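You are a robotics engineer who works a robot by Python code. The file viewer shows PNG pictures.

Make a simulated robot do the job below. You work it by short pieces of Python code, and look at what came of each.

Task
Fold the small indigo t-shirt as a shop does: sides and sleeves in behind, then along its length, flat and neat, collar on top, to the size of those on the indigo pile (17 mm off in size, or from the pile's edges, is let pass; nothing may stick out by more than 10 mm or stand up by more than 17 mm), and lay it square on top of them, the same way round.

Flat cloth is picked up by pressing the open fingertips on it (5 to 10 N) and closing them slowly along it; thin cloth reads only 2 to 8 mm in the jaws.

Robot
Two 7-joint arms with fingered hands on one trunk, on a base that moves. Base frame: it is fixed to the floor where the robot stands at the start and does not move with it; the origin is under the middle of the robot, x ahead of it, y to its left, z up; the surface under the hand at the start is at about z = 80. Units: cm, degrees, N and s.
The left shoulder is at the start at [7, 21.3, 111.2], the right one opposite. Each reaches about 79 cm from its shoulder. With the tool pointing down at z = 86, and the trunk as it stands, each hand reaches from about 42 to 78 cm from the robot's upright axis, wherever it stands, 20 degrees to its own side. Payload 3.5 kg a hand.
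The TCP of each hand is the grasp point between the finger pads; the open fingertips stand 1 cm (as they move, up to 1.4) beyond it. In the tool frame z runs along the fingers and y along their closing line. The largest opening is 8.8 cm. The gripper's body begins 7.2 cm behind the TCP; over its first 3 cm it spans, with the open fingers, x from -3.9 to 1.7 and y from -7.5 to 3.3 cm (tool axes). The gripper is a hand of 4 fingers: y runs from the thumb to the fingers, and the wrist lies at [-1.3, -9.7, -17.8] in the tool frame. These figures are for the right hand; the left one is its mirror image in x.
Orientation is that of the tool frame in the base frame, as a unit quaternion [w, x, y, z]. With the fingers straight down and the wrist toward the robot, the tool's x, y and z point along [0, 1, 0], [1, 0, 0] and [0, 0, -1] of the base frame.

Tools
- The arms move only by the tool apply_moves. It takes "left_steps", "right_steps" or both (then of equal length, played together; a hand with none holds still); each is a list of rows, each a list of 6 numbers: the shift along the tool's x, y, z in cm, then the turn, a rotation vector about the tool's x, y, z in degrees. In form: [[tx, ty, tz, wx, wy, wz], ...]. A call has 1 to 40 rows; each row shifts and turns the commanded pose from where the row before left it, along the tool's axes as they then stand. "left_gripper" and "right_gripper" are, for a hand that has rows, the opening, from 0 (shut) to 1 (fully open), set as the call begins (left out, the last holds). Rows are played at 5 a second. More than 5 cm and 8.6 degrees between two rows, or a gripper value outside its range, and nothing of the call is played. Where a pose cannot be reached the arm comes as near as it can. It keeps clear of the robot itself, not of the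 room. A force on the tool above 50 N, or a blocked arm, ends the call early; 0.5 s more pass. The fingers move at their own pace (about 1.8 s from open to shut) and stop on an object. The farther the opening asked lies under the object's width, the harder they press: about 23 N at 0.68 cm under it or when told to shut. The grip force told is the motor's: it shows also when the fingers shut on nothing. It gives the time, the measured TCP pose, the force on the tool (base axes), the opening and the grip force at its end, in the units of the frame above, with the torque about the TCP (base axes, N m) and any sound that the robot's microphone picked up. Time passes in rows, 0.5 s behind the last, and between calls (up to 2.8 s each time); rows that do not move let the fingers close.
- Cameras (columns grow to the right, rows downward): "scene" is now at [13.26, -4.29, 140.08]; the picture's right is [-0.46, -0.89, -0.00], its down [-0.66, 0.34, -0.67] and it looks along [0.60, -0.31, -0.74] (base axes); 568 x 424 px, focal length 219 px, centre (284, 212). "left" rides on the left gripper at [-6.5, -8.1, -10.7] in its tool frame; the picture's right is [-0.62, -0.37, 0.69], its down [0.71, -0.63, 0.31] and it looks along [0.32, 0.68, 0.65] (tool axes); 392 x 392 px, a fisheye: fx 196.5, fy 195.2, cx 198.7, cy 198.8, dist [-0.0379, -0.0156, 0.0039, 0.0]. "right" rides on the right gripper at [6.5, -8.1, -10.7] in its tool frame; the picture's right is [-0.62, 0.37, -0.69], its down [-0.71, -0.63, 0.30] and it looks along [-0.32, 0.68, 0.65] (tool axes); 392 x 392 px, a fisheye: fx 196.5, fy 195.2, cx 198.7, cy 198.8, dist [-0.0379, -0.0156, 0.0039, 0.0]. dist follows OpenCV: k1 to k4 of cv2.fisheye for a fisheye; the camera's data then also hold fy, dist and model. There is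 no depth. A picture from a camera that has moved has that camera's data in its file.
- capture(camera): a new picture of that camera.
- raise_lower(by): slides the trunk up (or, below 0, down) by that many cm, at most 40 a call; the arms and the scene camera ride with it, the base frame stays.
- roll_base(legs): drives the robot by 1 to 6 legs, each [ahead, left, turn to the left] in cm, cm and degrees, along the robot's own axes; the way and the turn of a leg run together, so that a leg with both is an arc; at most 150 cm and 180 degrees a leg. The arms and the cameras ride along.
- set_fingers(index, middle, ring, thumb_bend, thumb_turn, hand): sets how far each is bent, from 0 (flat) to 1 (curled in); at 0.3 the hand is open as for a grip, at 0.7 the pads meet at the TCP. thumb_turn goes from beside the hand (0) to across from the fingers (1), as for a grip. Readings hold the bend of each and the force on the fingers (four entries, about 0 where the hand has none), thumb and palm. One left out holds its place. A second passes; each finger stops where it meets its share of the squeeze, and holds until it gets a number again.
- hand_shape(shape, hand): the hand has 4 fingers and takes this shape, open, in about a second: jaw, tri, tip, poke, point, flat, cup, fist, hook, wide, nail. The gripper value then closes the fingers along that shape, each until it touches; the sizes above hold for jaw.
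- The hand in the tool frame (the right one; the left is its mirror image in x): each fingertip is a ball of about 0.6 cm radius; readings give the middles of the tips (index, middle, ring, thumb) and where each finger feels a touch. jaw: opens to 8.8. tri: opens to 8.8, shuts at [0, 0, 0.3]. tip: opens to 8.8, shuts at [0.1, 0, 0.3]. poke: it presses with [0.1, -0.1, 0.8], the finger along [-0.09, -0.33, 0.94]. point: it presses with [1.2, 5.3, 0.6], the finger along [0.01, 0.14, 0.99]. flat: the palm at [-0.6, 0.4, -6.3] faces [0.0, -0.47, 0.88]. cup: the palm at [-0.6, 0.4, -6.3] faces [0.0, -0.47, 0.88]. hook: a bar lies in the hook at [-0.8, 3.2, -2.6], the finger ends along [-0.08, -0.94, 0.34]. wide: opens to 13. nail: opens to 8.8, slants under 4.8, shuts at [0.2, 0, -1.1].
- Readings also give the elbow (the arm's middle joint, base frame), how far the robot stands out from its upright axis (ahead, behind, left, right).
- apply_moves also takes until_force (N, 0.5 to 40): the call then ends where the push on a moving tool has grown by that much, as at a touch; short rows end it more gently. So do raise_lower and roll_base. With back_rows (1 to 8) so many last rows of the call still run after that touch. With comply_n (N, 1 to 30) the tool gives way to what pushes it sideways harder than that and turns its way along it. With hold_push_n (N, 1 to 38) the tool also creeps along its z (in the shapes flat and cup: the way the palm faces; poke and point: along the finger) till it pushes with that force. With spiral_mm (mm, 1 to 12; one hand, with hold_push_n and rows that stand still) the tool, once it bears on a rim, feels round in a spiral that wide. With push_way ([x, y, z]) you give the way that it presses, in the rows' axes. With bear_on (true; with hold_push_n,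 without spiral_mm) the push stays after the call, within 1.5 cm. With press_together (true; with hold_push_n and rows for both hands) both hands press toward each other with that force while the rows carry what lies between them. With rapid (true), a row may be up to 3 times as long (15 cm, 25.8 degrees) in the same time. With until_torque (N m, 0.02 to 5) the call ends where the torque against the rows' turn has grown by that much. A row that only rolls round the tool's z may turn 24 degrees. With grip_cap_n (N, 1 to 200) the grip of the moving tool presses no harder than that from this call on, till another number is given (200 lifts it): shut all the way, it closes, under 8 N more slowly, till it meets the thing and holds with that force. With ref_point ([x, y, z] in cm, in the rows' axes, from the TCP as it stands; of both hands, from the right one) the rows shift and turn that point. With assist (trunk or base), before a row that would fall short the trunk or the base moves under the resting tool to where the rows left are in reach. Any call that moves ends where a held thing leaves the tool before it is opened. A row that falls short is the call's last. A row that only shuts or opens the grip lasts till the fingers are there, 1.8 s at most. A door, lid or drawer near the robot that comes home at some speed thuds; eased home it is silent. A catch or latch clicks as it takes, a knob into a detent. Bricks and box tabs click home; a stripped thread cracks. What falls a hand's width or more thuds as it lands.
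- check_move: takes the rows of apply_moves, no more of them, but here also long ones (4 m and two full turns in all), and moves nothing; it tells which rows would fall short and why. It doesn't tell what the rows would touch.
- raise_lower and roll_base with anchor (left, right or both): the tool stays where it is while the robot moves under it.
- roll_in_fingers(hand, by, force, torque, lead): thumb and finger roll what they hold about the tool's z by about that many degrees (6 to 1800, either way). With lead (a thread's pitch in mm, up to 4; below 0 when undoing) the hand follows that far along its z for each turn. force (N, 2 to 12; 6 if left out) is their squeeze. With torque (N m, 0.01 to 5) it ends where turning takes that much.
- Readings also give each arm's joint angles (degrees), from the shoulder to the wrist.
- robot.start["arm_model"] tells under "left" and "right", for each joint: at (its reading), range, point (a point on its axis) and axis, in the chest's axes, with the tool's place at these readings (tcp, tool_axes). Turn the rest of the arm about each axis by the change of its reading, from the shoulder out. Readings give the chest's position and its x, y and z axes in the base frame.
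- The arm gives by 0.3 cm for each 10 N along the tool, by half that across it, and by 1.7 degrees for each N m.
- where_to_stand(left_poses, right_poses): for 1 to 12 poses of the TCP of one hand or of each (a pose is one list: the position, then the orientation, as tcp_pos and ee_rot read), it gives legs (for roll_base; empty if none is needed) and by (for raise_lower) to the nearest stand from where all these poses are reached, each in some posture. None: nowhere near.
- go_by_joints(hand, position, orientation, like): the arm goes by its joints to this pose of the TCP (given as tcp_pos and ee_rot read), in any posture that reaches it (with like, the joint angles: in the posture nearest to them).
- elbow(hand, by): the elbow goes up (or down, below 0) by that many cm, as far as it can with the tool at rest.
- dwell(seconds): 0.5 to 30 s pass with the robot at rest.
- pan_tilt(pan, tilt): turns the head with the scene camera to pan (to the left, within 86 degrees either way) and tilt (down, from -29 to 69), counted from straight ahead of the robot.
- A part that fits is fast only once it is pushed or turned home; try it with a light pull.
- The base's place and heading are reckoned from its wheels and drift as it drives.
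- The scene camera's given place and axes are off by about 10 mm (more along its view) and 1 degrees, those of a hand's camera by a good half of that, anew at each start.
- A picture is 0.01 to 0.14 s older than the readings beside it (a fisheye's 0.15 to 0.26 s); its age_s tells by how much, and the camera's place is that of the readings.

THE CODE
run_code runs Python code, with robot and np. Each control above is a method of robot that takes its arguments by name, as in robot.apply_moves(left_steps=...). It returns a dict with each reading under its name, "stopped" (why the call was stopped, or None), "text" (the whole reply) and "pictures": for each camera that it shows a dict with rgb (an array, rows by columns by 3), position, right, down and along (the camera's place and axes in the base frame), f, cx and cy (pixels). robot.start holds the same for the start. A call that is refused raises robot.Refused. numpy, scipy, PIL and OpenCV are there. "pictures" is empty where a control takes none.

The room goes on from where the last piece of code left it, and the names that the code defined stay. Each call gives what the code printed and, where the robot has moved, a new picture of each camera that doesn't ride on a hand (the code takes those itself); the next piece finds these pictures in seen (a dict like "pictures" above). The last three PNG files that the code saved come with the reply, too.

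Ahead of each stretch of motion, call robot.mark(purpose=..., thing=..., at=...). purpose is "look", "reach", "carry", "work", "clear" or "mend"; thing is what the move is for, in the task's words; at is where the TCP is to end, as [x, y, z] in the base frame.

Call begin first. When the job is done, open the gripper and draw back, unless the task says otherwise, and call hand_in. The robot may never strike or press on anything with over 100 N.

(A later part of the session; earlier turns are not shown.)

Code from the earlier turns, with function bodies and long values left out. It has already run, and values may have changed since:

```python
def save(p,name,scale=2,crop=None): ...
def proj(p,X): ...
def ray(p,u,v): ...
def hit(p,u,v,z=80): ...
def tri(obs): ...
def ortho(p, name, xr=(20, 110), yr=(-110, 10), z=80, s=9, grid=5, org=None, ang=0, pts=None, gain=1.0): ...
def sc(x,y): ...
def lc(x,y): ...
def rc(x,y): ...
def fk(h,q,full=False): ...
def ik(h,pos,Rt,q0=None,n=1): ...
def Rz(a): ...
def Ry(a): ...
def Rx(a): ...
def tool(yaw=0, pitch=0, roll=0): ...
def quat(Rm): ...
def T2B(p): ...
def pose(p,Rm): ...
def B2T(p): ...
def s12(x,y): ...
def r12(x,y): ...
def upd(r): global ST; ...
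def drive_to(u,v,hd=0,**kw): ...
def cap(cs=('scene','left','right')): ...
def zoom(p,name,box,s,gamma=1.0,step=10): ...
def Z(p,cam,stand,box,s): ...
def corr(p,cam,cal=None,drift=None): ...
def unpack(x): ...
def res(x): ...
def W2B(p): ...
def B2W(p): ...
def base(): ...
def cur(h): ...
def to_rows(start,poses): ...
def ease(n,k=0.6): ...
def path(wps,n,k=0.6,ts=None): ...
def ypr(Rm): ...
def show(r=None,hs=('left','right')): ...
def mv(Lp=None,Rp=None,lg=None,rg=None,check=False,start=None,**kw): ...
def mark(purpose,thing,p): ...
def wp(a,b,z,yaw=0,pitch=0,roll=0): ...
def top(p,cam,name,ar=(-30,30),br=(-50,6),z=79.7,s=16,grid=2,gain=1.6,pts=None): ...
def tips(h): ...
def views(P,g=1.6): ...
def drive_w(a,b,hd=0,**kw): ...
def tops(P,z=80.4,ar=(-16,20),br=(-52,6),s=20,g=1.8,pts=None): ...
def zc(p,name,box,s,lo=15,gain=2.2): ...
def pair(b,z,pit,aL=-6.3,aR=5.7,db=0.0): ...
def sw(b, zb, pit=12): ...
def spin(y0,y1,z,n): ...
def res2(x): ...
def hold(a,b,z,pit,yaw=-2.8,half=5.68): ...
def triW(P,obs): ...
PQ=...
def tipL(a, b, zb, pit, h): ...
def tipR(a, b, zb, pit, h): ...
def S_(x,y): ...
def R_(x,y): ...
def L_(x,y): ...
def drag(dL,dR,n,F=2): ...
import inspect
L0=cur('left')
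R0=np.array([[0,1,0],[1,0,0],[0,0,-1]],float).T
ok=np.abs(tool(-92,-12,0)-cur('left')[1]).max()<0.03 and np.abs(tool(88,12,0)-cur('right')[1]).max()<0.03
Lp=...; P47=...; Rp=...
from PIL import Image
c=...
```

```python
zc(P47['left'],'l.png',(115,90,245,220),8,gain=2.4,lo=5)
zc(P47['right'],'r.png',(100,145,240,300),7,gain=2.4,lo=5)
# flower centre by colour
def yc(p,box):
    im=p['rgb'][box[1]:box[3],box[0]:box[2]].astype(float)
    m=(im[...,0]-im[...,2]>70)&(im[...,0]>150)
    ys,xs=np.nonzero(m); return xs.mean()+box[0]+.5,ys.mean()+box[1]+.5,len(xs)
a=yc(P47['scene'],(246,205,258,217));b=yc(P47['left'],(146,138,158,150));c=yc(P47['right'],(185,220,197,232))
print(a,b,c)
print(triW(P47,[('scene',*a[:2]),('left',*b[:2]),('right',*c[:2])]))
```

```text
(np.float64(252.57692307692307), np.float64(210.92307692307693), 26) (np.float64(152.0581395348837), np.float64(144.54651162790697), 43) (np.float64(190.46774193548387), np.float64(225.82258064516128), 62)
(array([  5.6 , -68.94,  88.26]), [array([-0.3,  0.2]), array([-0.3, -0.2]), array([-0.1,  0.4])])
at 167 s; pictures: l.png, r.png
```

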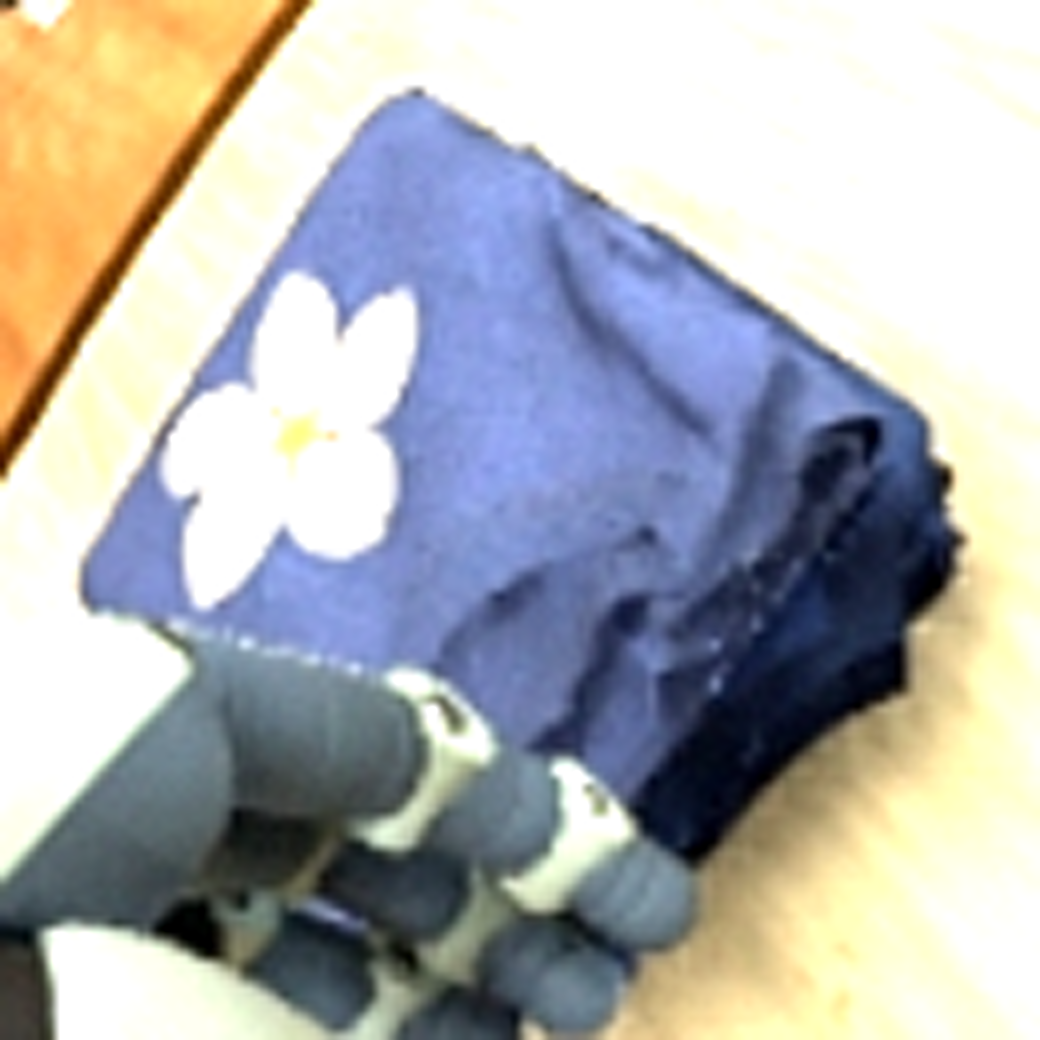

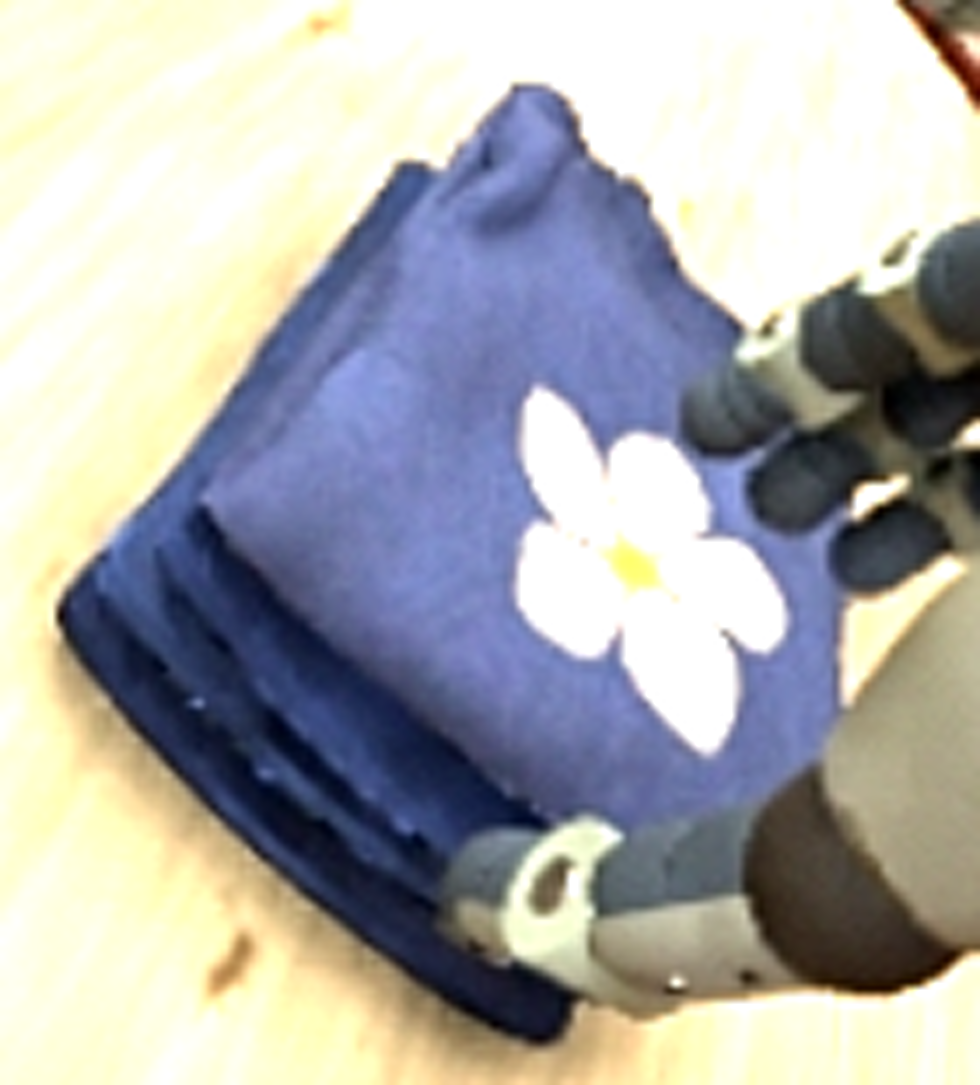

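```python
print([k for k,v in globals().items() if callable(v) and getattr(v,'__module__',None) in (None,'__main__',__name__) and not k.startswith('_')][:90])
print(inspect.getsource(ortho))
for nm,o in {'P2':[('scene',246.5,198),('left',140.6,166),('right',211.9,236.4)],'P3':[('scene',265.5,200.2),('left',135.4,148.1),('right',201.4,252.9)],'P4':[('scene',267.2,216.8),('left',152.25,124),('right',177.9,235.7)],'P5':[('scene',248.3,223.7),('left',166.25,126),('right',176.9,200)],'P1':[('scene',235.5,213),('left',161.3,157.5),('right',196.4,207.9)],
 'nearfold':[('scene',278.8,235.5),('right',128.8,216.3)],'farfold':[('scene',268.5,188.7),('left',125.5,163.5)],'nearsh':[('scene',211.8,242.5),('left',214.5,134.5),('right',173.5,158)]}.items():
    print(nm,triW(P47,o))
```

```text
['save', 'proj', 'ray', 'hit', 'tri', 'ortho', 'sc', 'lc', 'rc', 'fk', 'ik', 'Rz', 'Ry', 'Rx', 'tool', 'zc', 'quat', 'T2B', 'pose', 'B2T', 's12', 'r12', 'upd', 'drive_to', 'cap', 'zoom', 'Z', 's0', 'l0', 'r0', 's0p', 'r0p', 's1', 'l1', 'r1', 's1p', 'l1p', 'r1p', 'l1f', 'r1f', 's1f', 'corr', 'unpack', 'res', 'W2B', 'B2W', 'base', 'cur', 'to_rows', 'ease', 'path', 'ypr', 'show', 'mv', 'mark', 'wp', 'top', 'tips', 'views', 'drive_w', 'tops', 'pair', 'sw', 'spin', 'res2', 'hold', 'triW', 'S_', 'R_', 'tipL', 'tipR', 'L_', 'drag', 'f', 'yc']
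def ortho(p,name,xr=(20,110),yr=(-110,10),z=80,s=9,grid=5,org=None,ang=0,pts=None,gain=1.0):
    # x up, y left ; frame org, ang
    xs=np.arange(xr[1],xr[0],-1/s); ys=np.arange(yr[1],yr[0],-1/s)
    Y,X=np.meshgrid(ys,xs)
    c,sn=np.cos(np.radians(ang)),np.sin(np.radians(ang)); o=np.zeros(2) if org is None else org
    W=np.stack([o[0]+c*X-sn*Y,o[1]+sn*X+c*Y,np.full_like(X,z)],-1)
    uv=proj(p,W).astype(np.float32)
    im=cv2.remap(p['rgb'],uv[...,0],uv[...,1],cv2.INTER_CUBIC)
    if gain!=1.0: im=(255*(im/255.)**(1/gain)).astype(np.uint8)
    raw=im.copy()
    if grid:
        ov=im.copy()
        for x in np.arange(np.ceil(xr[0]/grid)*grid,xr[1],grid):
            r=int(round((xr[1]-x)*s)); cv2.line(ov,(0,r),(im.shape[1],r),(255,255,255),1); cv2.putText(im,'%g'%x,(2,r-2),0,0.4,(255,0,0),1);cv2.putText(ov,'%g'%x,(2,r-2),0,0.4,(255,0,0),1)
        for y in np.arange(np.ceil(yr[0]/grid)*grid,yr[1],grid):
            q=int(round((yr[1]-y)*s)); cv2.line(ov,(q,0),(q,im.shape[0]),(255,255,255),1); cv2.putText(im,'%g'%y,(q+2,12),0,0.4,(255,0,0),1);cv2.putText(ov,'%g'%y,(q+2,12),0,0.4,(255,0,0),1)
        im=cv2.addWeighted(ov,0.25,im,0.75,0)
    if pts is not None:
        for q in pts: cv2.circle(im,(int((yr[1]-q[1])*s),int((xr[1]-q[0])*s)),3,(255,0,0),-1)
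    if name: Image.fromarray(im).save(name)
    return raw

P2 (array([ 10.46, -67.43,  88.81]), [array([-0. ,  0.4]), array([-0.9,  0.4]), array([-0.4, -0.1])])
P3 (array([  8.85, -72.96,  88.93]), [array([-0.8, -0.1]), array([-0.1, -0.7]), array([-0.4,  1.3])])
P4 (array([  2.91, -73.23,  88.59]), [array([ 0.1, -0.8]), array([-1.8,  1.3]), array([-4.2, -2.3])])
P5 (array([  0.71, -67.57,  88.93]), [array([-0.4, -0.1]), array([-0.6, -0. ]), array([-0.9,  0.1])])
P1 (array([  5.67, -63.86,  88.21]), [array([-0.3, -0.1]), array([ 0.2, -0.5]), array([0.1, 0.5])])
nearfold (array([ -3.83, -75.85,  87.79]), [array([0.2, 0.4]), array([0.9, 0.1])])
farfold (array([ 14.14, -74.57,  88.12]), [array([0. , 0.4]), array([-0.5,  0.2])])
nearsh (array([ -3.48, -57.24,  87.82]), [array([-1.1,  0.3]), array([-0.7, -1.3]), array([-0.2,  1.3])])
at 167 s; pictures: none, as the robot has not moved
```

```python
for c in ('scene','left','right'): print(c,B2W(corr(P47[c],c)['position']).round(1))
# average several standing pictures to cut the grain
def capavg(n=6):
    Ps=[cap() for _ in range(n)]; P=Ps[-1]
    for c in P: 
        q=dict(P[c]); q['rgb']=np.mean([p[c]['rgb'].astype(float) for p in Ps],0).round().astype(np.uint8); P[c]=q
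    return P
P48=capavg(6)
tops(P48,z=87.6,ar=(-7,17),br=(-66,-50),s=42,g=2.3,pts=PQ)
```

```text
scene [-36.1 -73.4 139.6]
left [ -3.4 -36.  110.1]
right [ -8.3 -92.2 107.8]
at 167 s; pictures: s.png, l.png, r.png
```

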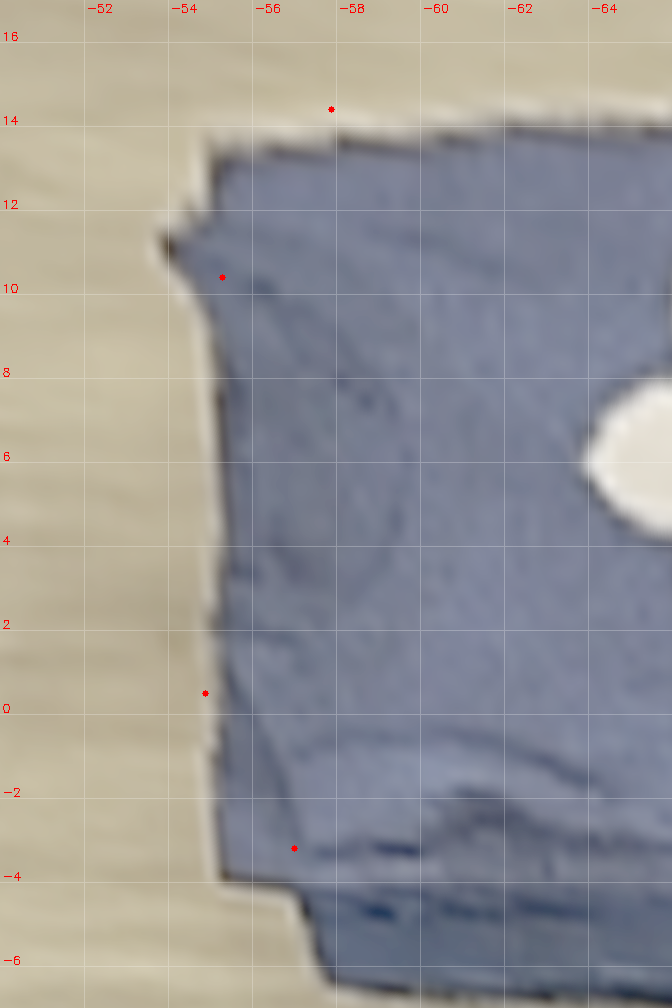

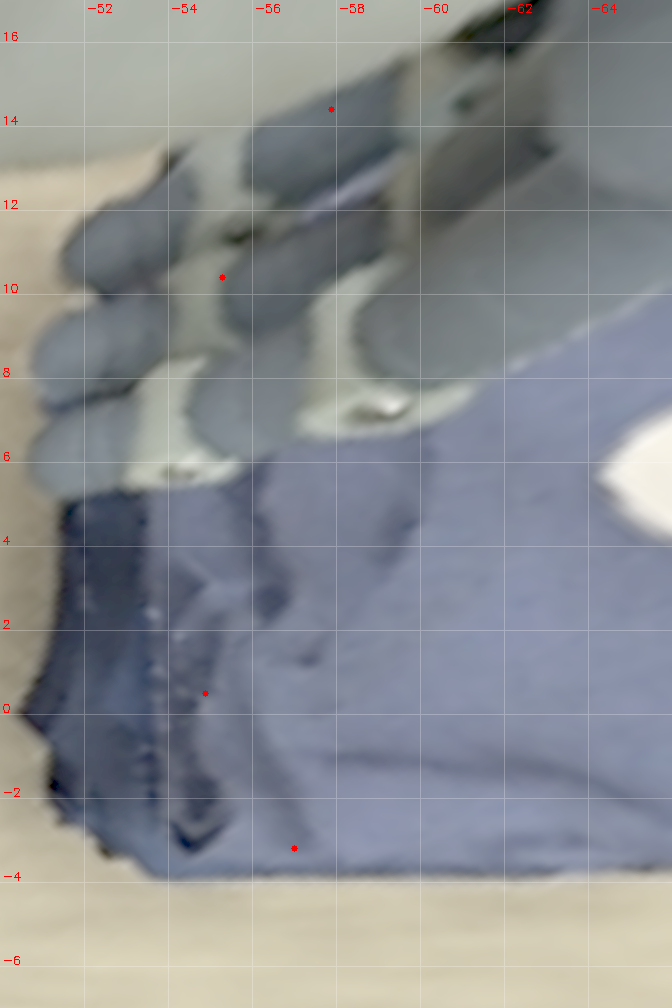

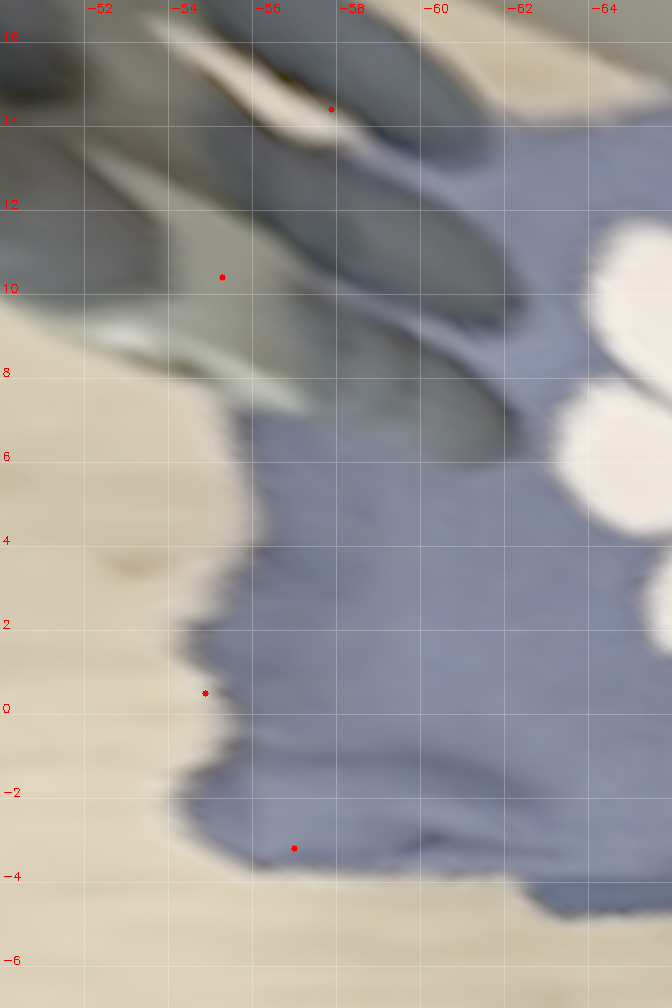

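```python
cL=cur('left')
pA=tipL(-1.6,-58.9,89.6,-12,3.4)
Lp=path([cL,(pA[0]+[0.6,2.0,3.0],pA[1]),pA],11,ts=[0,0.7,1])
pB=tipL(-1.6,-58.9,86.6,-12,3.4)
Ld=[(pA[0]+(pB[0]-pA[0])*(i+1)/10,pA[1]) for i in range(10)]
c=mv(Lp+Ld,check=True);print(c['text'][:300])
if c['text'].startswith('every row is in reach'):
    mark('reach','small indigo t-shirt (near shoulder)',pB[0]+[0,0,0.5])
    r=mv(Lp)
    r=mv(Ld,until_force=2.0);show(r);print(np.round(tips('left'),2))
    P49=capavg(3); tops(P49,z=87.2,ar=(-8,18),br=(-80,-50),s=34,g=2.3,pts=PQ)
```

```text
every row is in reach
left fingertips at the last pose, as now bent (base frame): [[51.1, -84.7, 87.2], [52.3, -85.3, 87.2], [53.5, -86.1, 87.5], [54.5, -78.9, 88.7]]
stopped: stopped in row 10 (left hand): the force on the tool changed by as much as was asked; the commanded pose now lies on the row's line, as far along as the tool got t 173.4
left [ -1.48 -55.53  88.86] [-92.3 -11.9  -0.1] F [0.1, 0.2, 0.3] open 5.68 grip 0.1 ff [0.0, 0.0, 0.0, 0.0, 0.0, 0.0] 
   q [133.8, 7.0, -1.2, 96.7, -26.7, -37.3, -82.1] tips [[-0.51, 3.35, 0.32], [0.89, 3.39, 0.32], [2.3, 3.46, -0.09], [-0.06, -3.53, 0.23]]
right [ -1.2  -81.99  98.87] [87.7 12.  -0. ] F [-0.4, 0.9, -0.1] open 5.73 grip 0.1 ff [0.0, 0.1, 0.0, 0.0, 0.1, 0.0] 
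   q [125.6, 43.0, 50.6, 99.2, 18.1, -41.9, -95.4] tips [[0.53, 3.51, 0.4], [-0.9, 3.43, 0.23], [-2.34, 3.53, 0.05], [-0.03, -3.52, 0.29]]
[[ -2.12 -58.72  87.86]
 [ -0.72 -58.82  87.85]
 [  0.69 -59.03  88.23]
 [ -1.4  -52.03  89.36]]
at 173 s; pictures: scene, s.png, l.png, r.png
```

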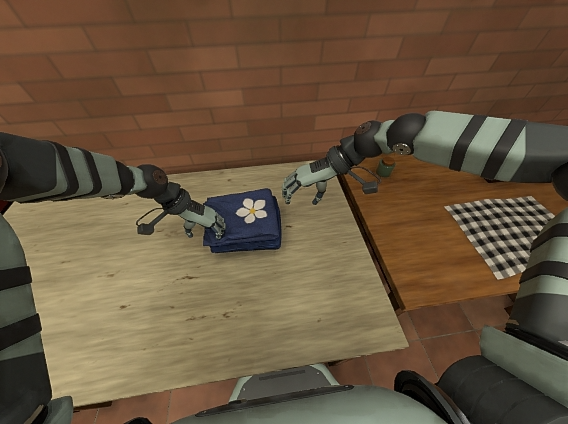

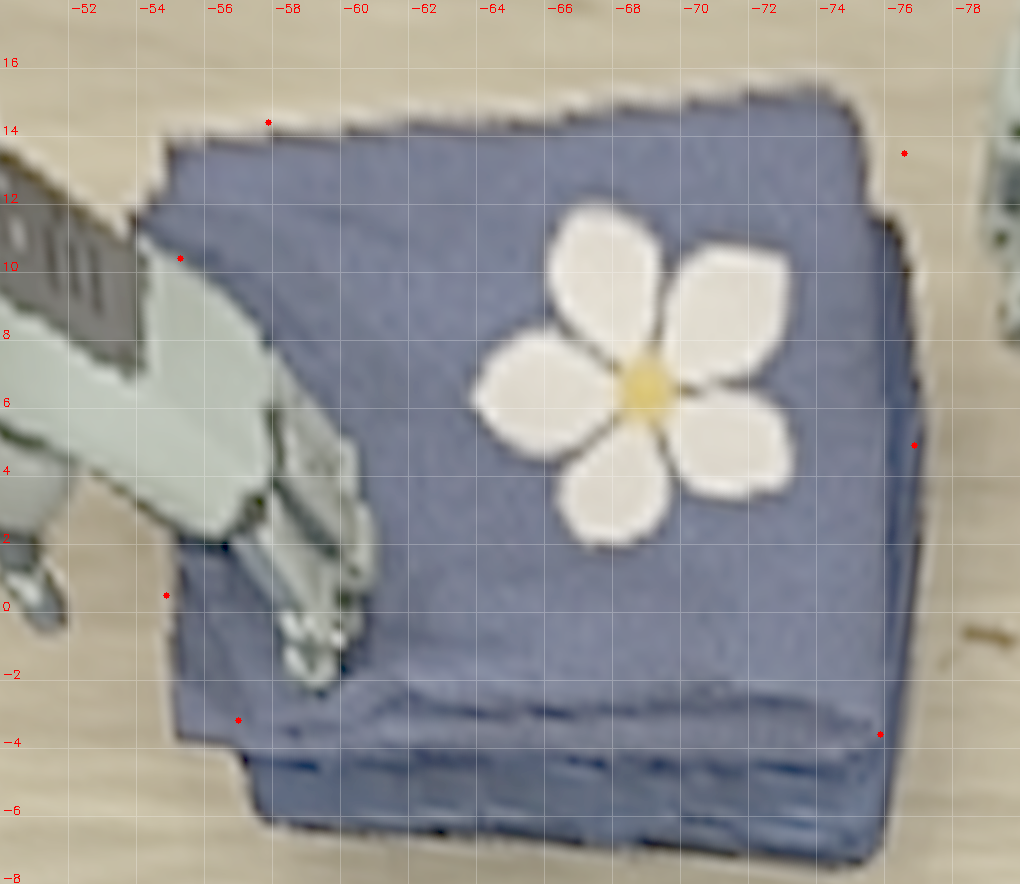

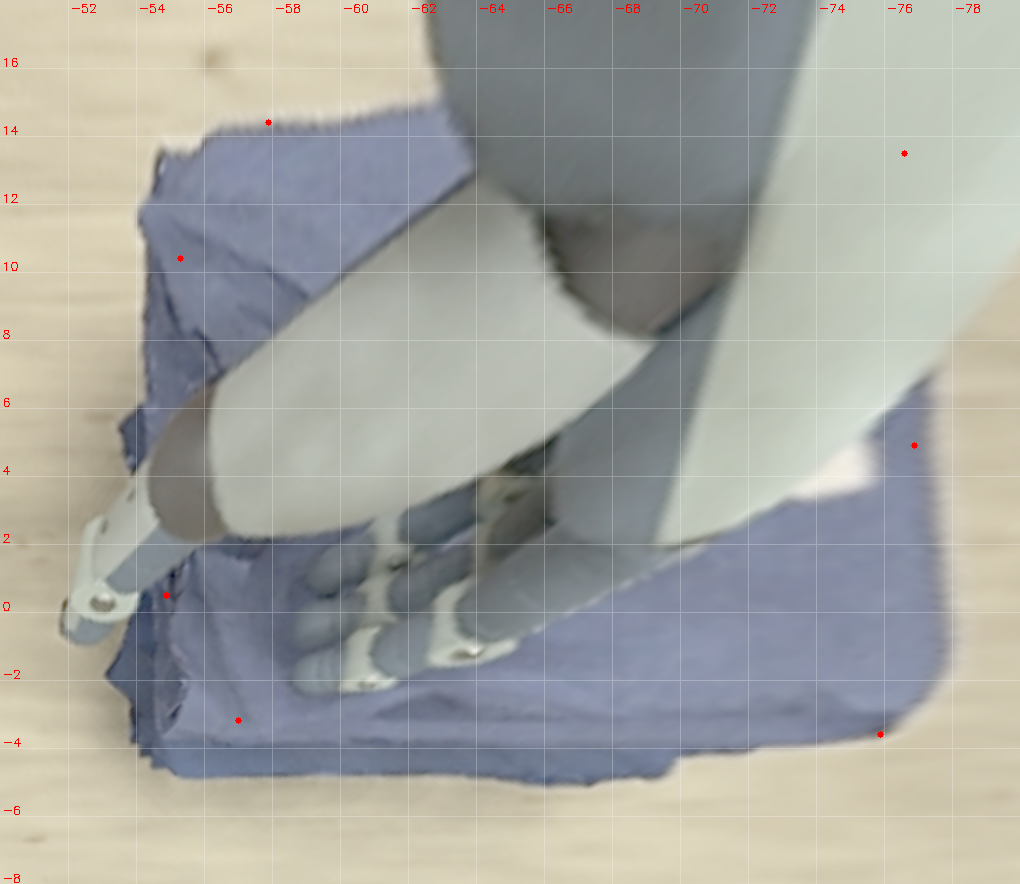

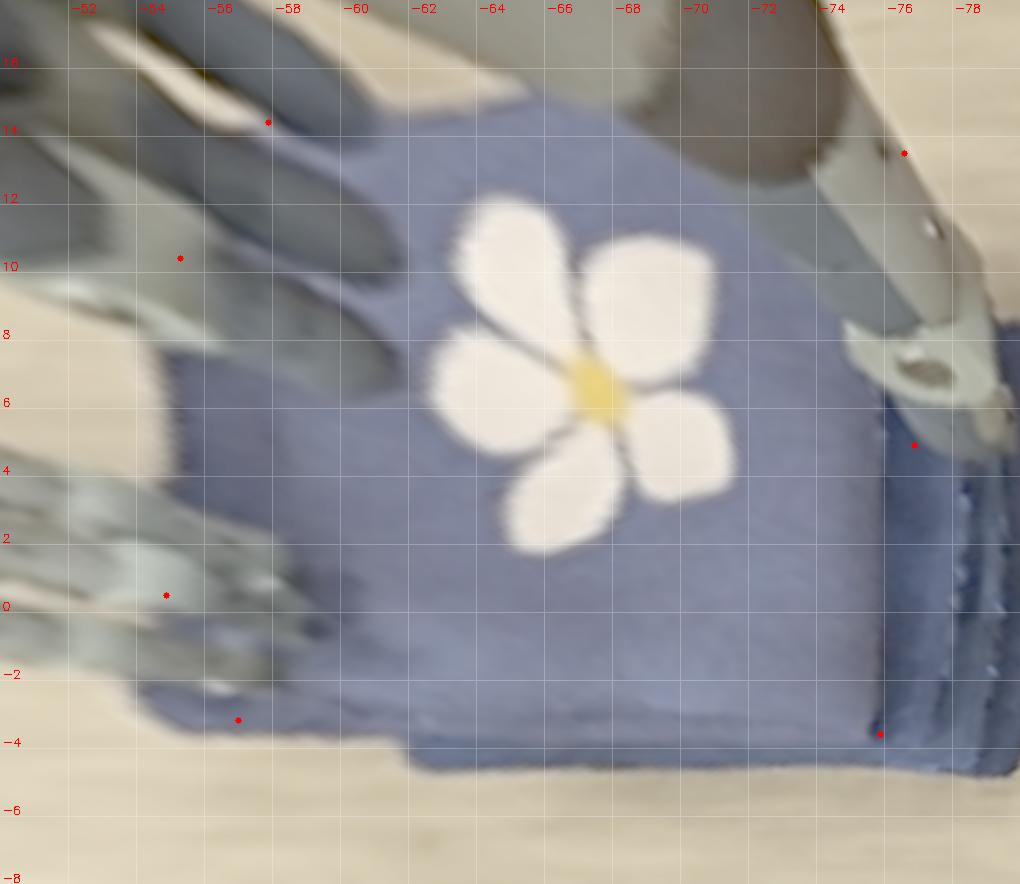

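```python
mark('work','small indigo t-shirt (smooth the near shoulder over the hem)',cur('left')[0]+[0,0.75,-0.1])
r=drag((0,0.75),None,4,F=2);show(r);print(np.round(tips('left'),2))
P50=capavg(3); tops(P50,z=87.2,ar=(-8,18),br=(-80,-50),s=34,g=2.3,pts=PQ)
```

```text
stopped: None t 174.7
left [ -1.39 -54.74  88.94] [-92.3 -11.8  -0. ] F [-0.1, -1.3, 0.8] open 5.91 grip 0.1 ff [0.1, 0.0, 0.1, 0.0, 0.1, 0.1] 
   q [133.9, 7.6, -2.1, 96.8, -27.0, -37.6, -82.9] tips [[-0.47, 3.66, 0.39], [0.85, 3.5, 0.28], [2.3, 3.46, -0.09], [-0.06, -3.53, 0.23]]
right [ -1.22 -82.01  98.89] [87.7 12.  -0. ] F [0.3, 0.6, -0.2] open 5.73 grip 0.1 ff [0.0, 0.1, 0.0, 0.0, 0.1, 0.1] 
   q [125.7, 43.0, 50.6, 99.2, 18.1, -41.9, -95.4] tips [[0.53, 3.51, 0.4], [-0.9, 3.43, 0.23], [-2.34, 3.53, 0.05], [-0.03, -3.52, 0.29]]
[[ -2.   -58.22  87.81]
 [ -0.68 -58.14  87.95]
 [  0.77 -58.24  88.32]
 [ -1.32 -51.24  89.44]]
at 175 s; pictures: scene, s.png, l.png, r.png
```

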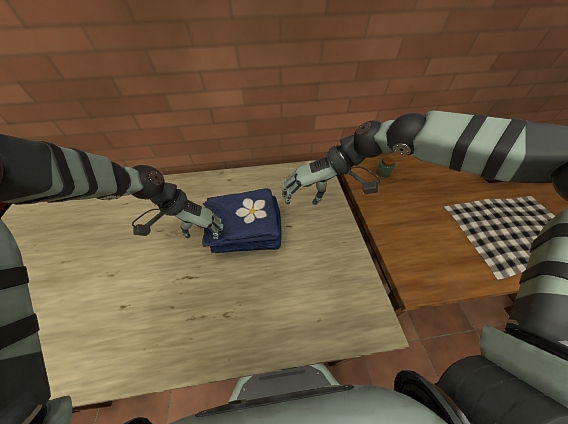

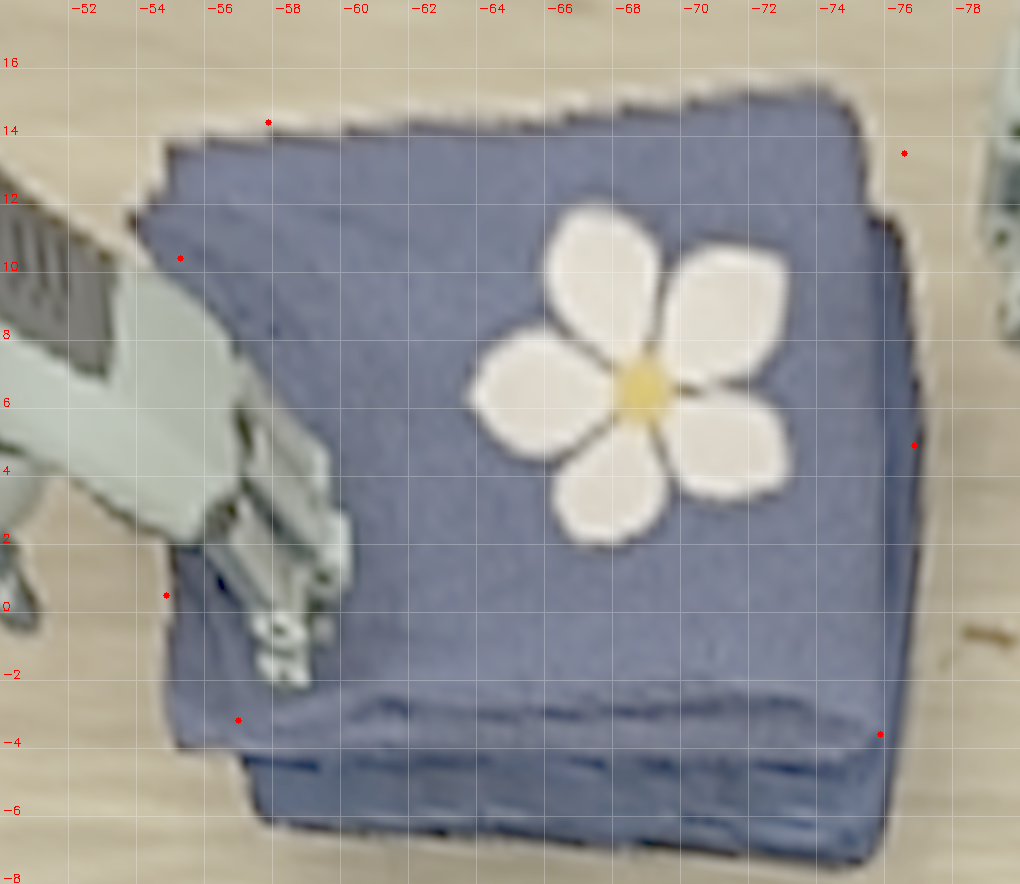

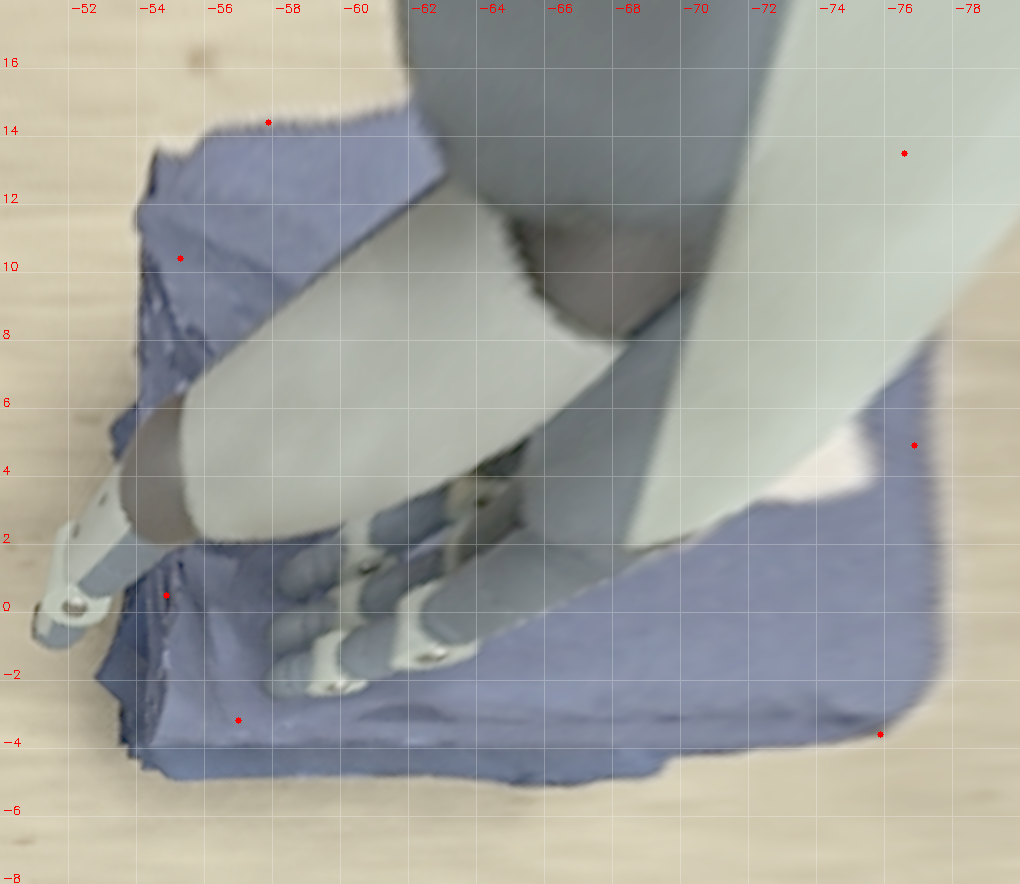

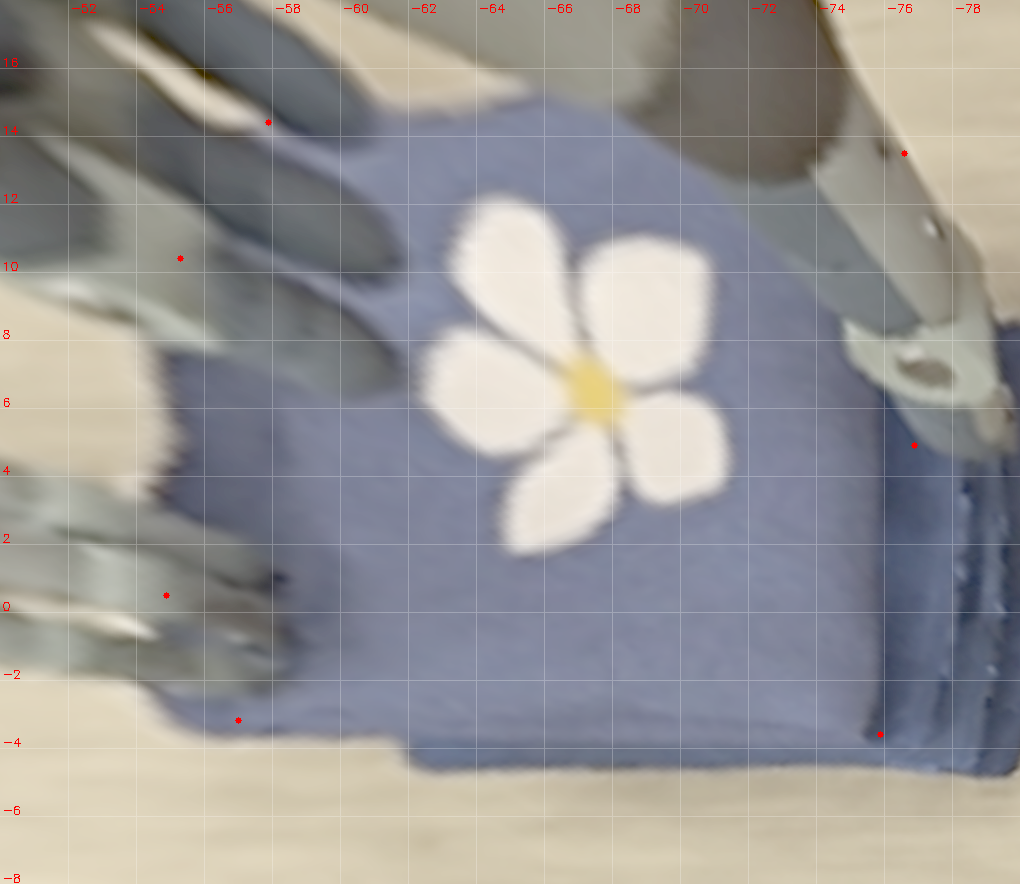

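```python
def pairv(Ps,cam,name,ar,br,z,s,g=2.6):
    ims=[]
    for P in Ps:
        top(P[cam],cam,'tmp.png',ar=ar,br=br,z=z,s=s,grid=1,gain=g); ims.append(np.array(Image.open('tmp.png')))
    Image.fromarray(np.hstack(ims)).save(name)
import os
pairv([P48,P49,P50],'scene','s.png',(-7,5),(-60,-53),87.2,55)
pairv([P49,P50],'left','l.png',(-6,4),(-62,-52),87.2,55)
zc(P50['left'],'r.png',(150,110,290,260),7,gain=2.6,lo=5)
os.remove('tmp.png')
```

```text
at 175 s; pictures: s.png, l.png, r.png
```

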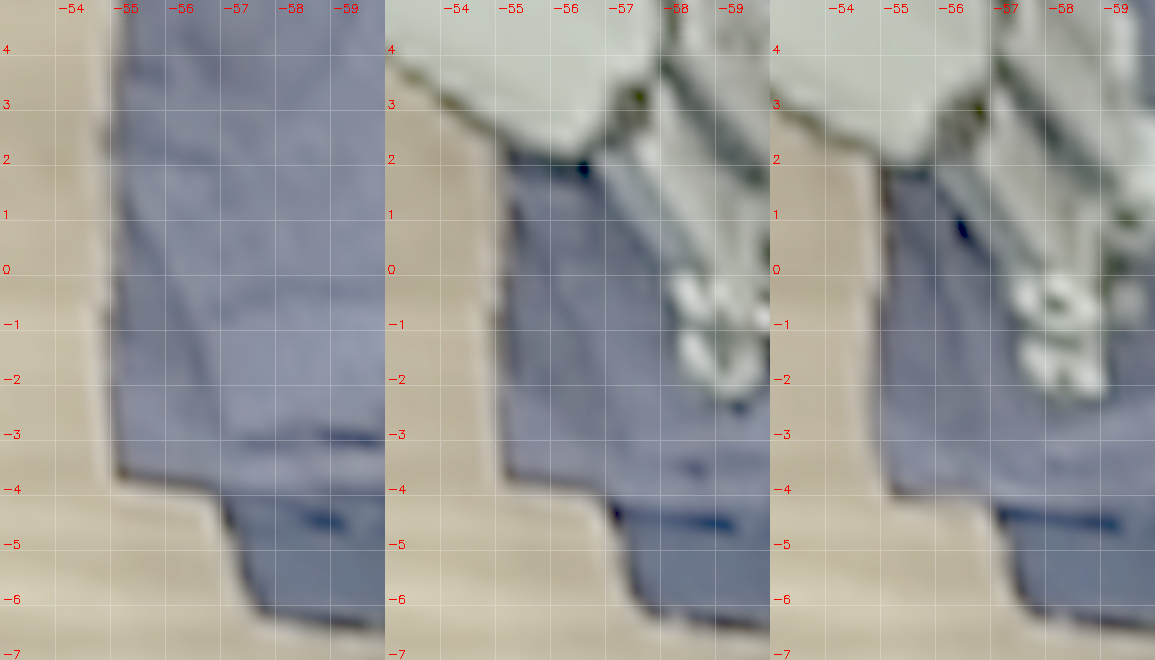

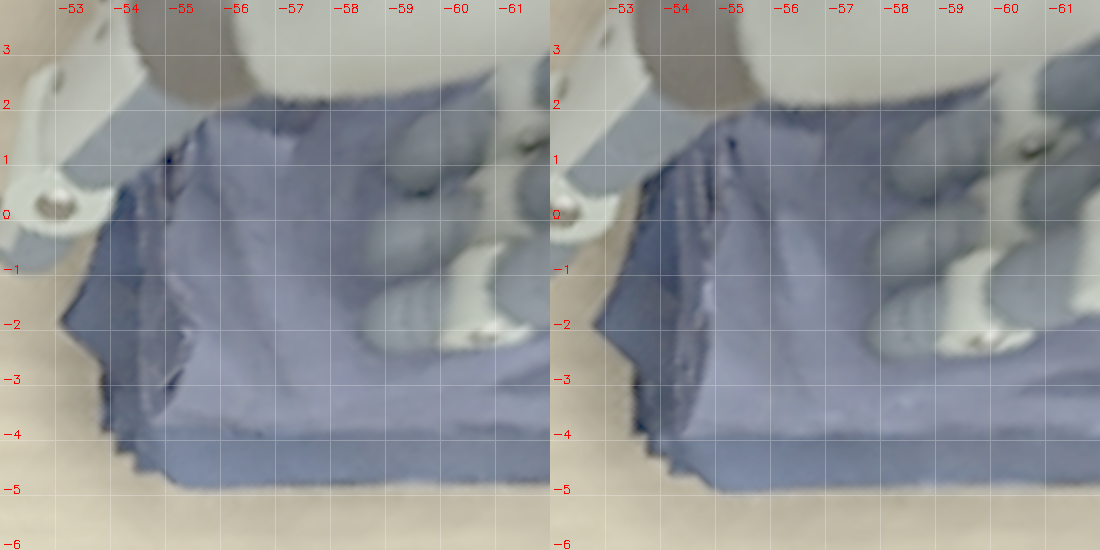

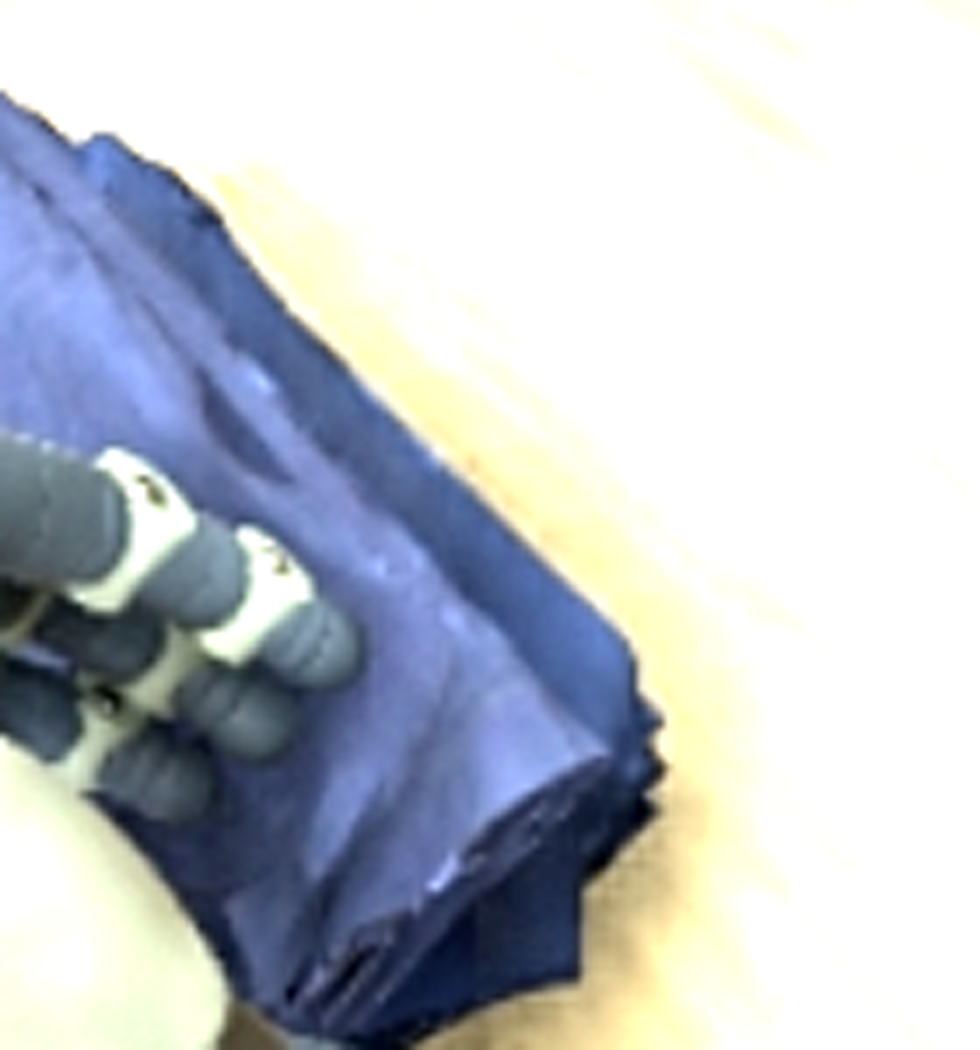

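```python
cL=cur('left')
Lp=path([cL,(cL[0]+[0,0.1,3.0],cL[1]),wp(-3,-49,96,-92,-12),wp(-4,-42,99,-92,-12)],13,ts=[0,0.33,0.68,1])
c=mv(Lp,check=True);print(c['text'][:200])
if c['text'].startswith('every row is in reach'):
    mark('clear','small indigo t-shirt',[-4,-42,99])
    r=mv(Lp);show(r)
    P51=capavg(5); tops(P51,z=87.2,ar=(-8,18),br=(-80,-50),s=34,g=2.3,pts=PQ)
```

```text
every row is in reach
left fingertips at the last pose, as now bent (base frame): [[54.1, -71.3, 97.9], [55.3, -72.0, 97.9], [56.5, -72.7, 98.2], [57.5, -65.5, 99.5]]
stopped: None t 178.7
left [ -4.11 -42.04  98.83] [-92.2 -12.5   0. ] F [0.4, 0.2, -0.7] open 5.67 grip 0.1 ff [0.1, 0.0, 0.0, 0.1, 0.1, 0.0] 
   q [149.8, 17.4, -16.9, 95.6, -31.2, -57.1, -90.0] tips [[-0.57, 3.44, 0.34], [0.85, 3.5, 0.28], [2.3, 3.46, -0.09], [-0.06, -3.53, 0.23]]
right [ -1.14 -81.87  98.82] [87.7 12.  -0. ] F [-0.2, 0.6, 0.5] open 5.73 grip 0.1 ff [0.0, 0.0, 0.0, 0.1, 0.0, 0.0] 
   q [125.6, 43.0, 50.6, 99.2, 18.1, -41.9, -95.4] tips [[0.53, 3.51, 0.4], [-0.9, 3.43, 0.23], [-2.34, 3.53, 0.05], [-0.03, -3.52, 0.29]]
at 179 s; pictures: scene, s.png, l.png, r.png
```

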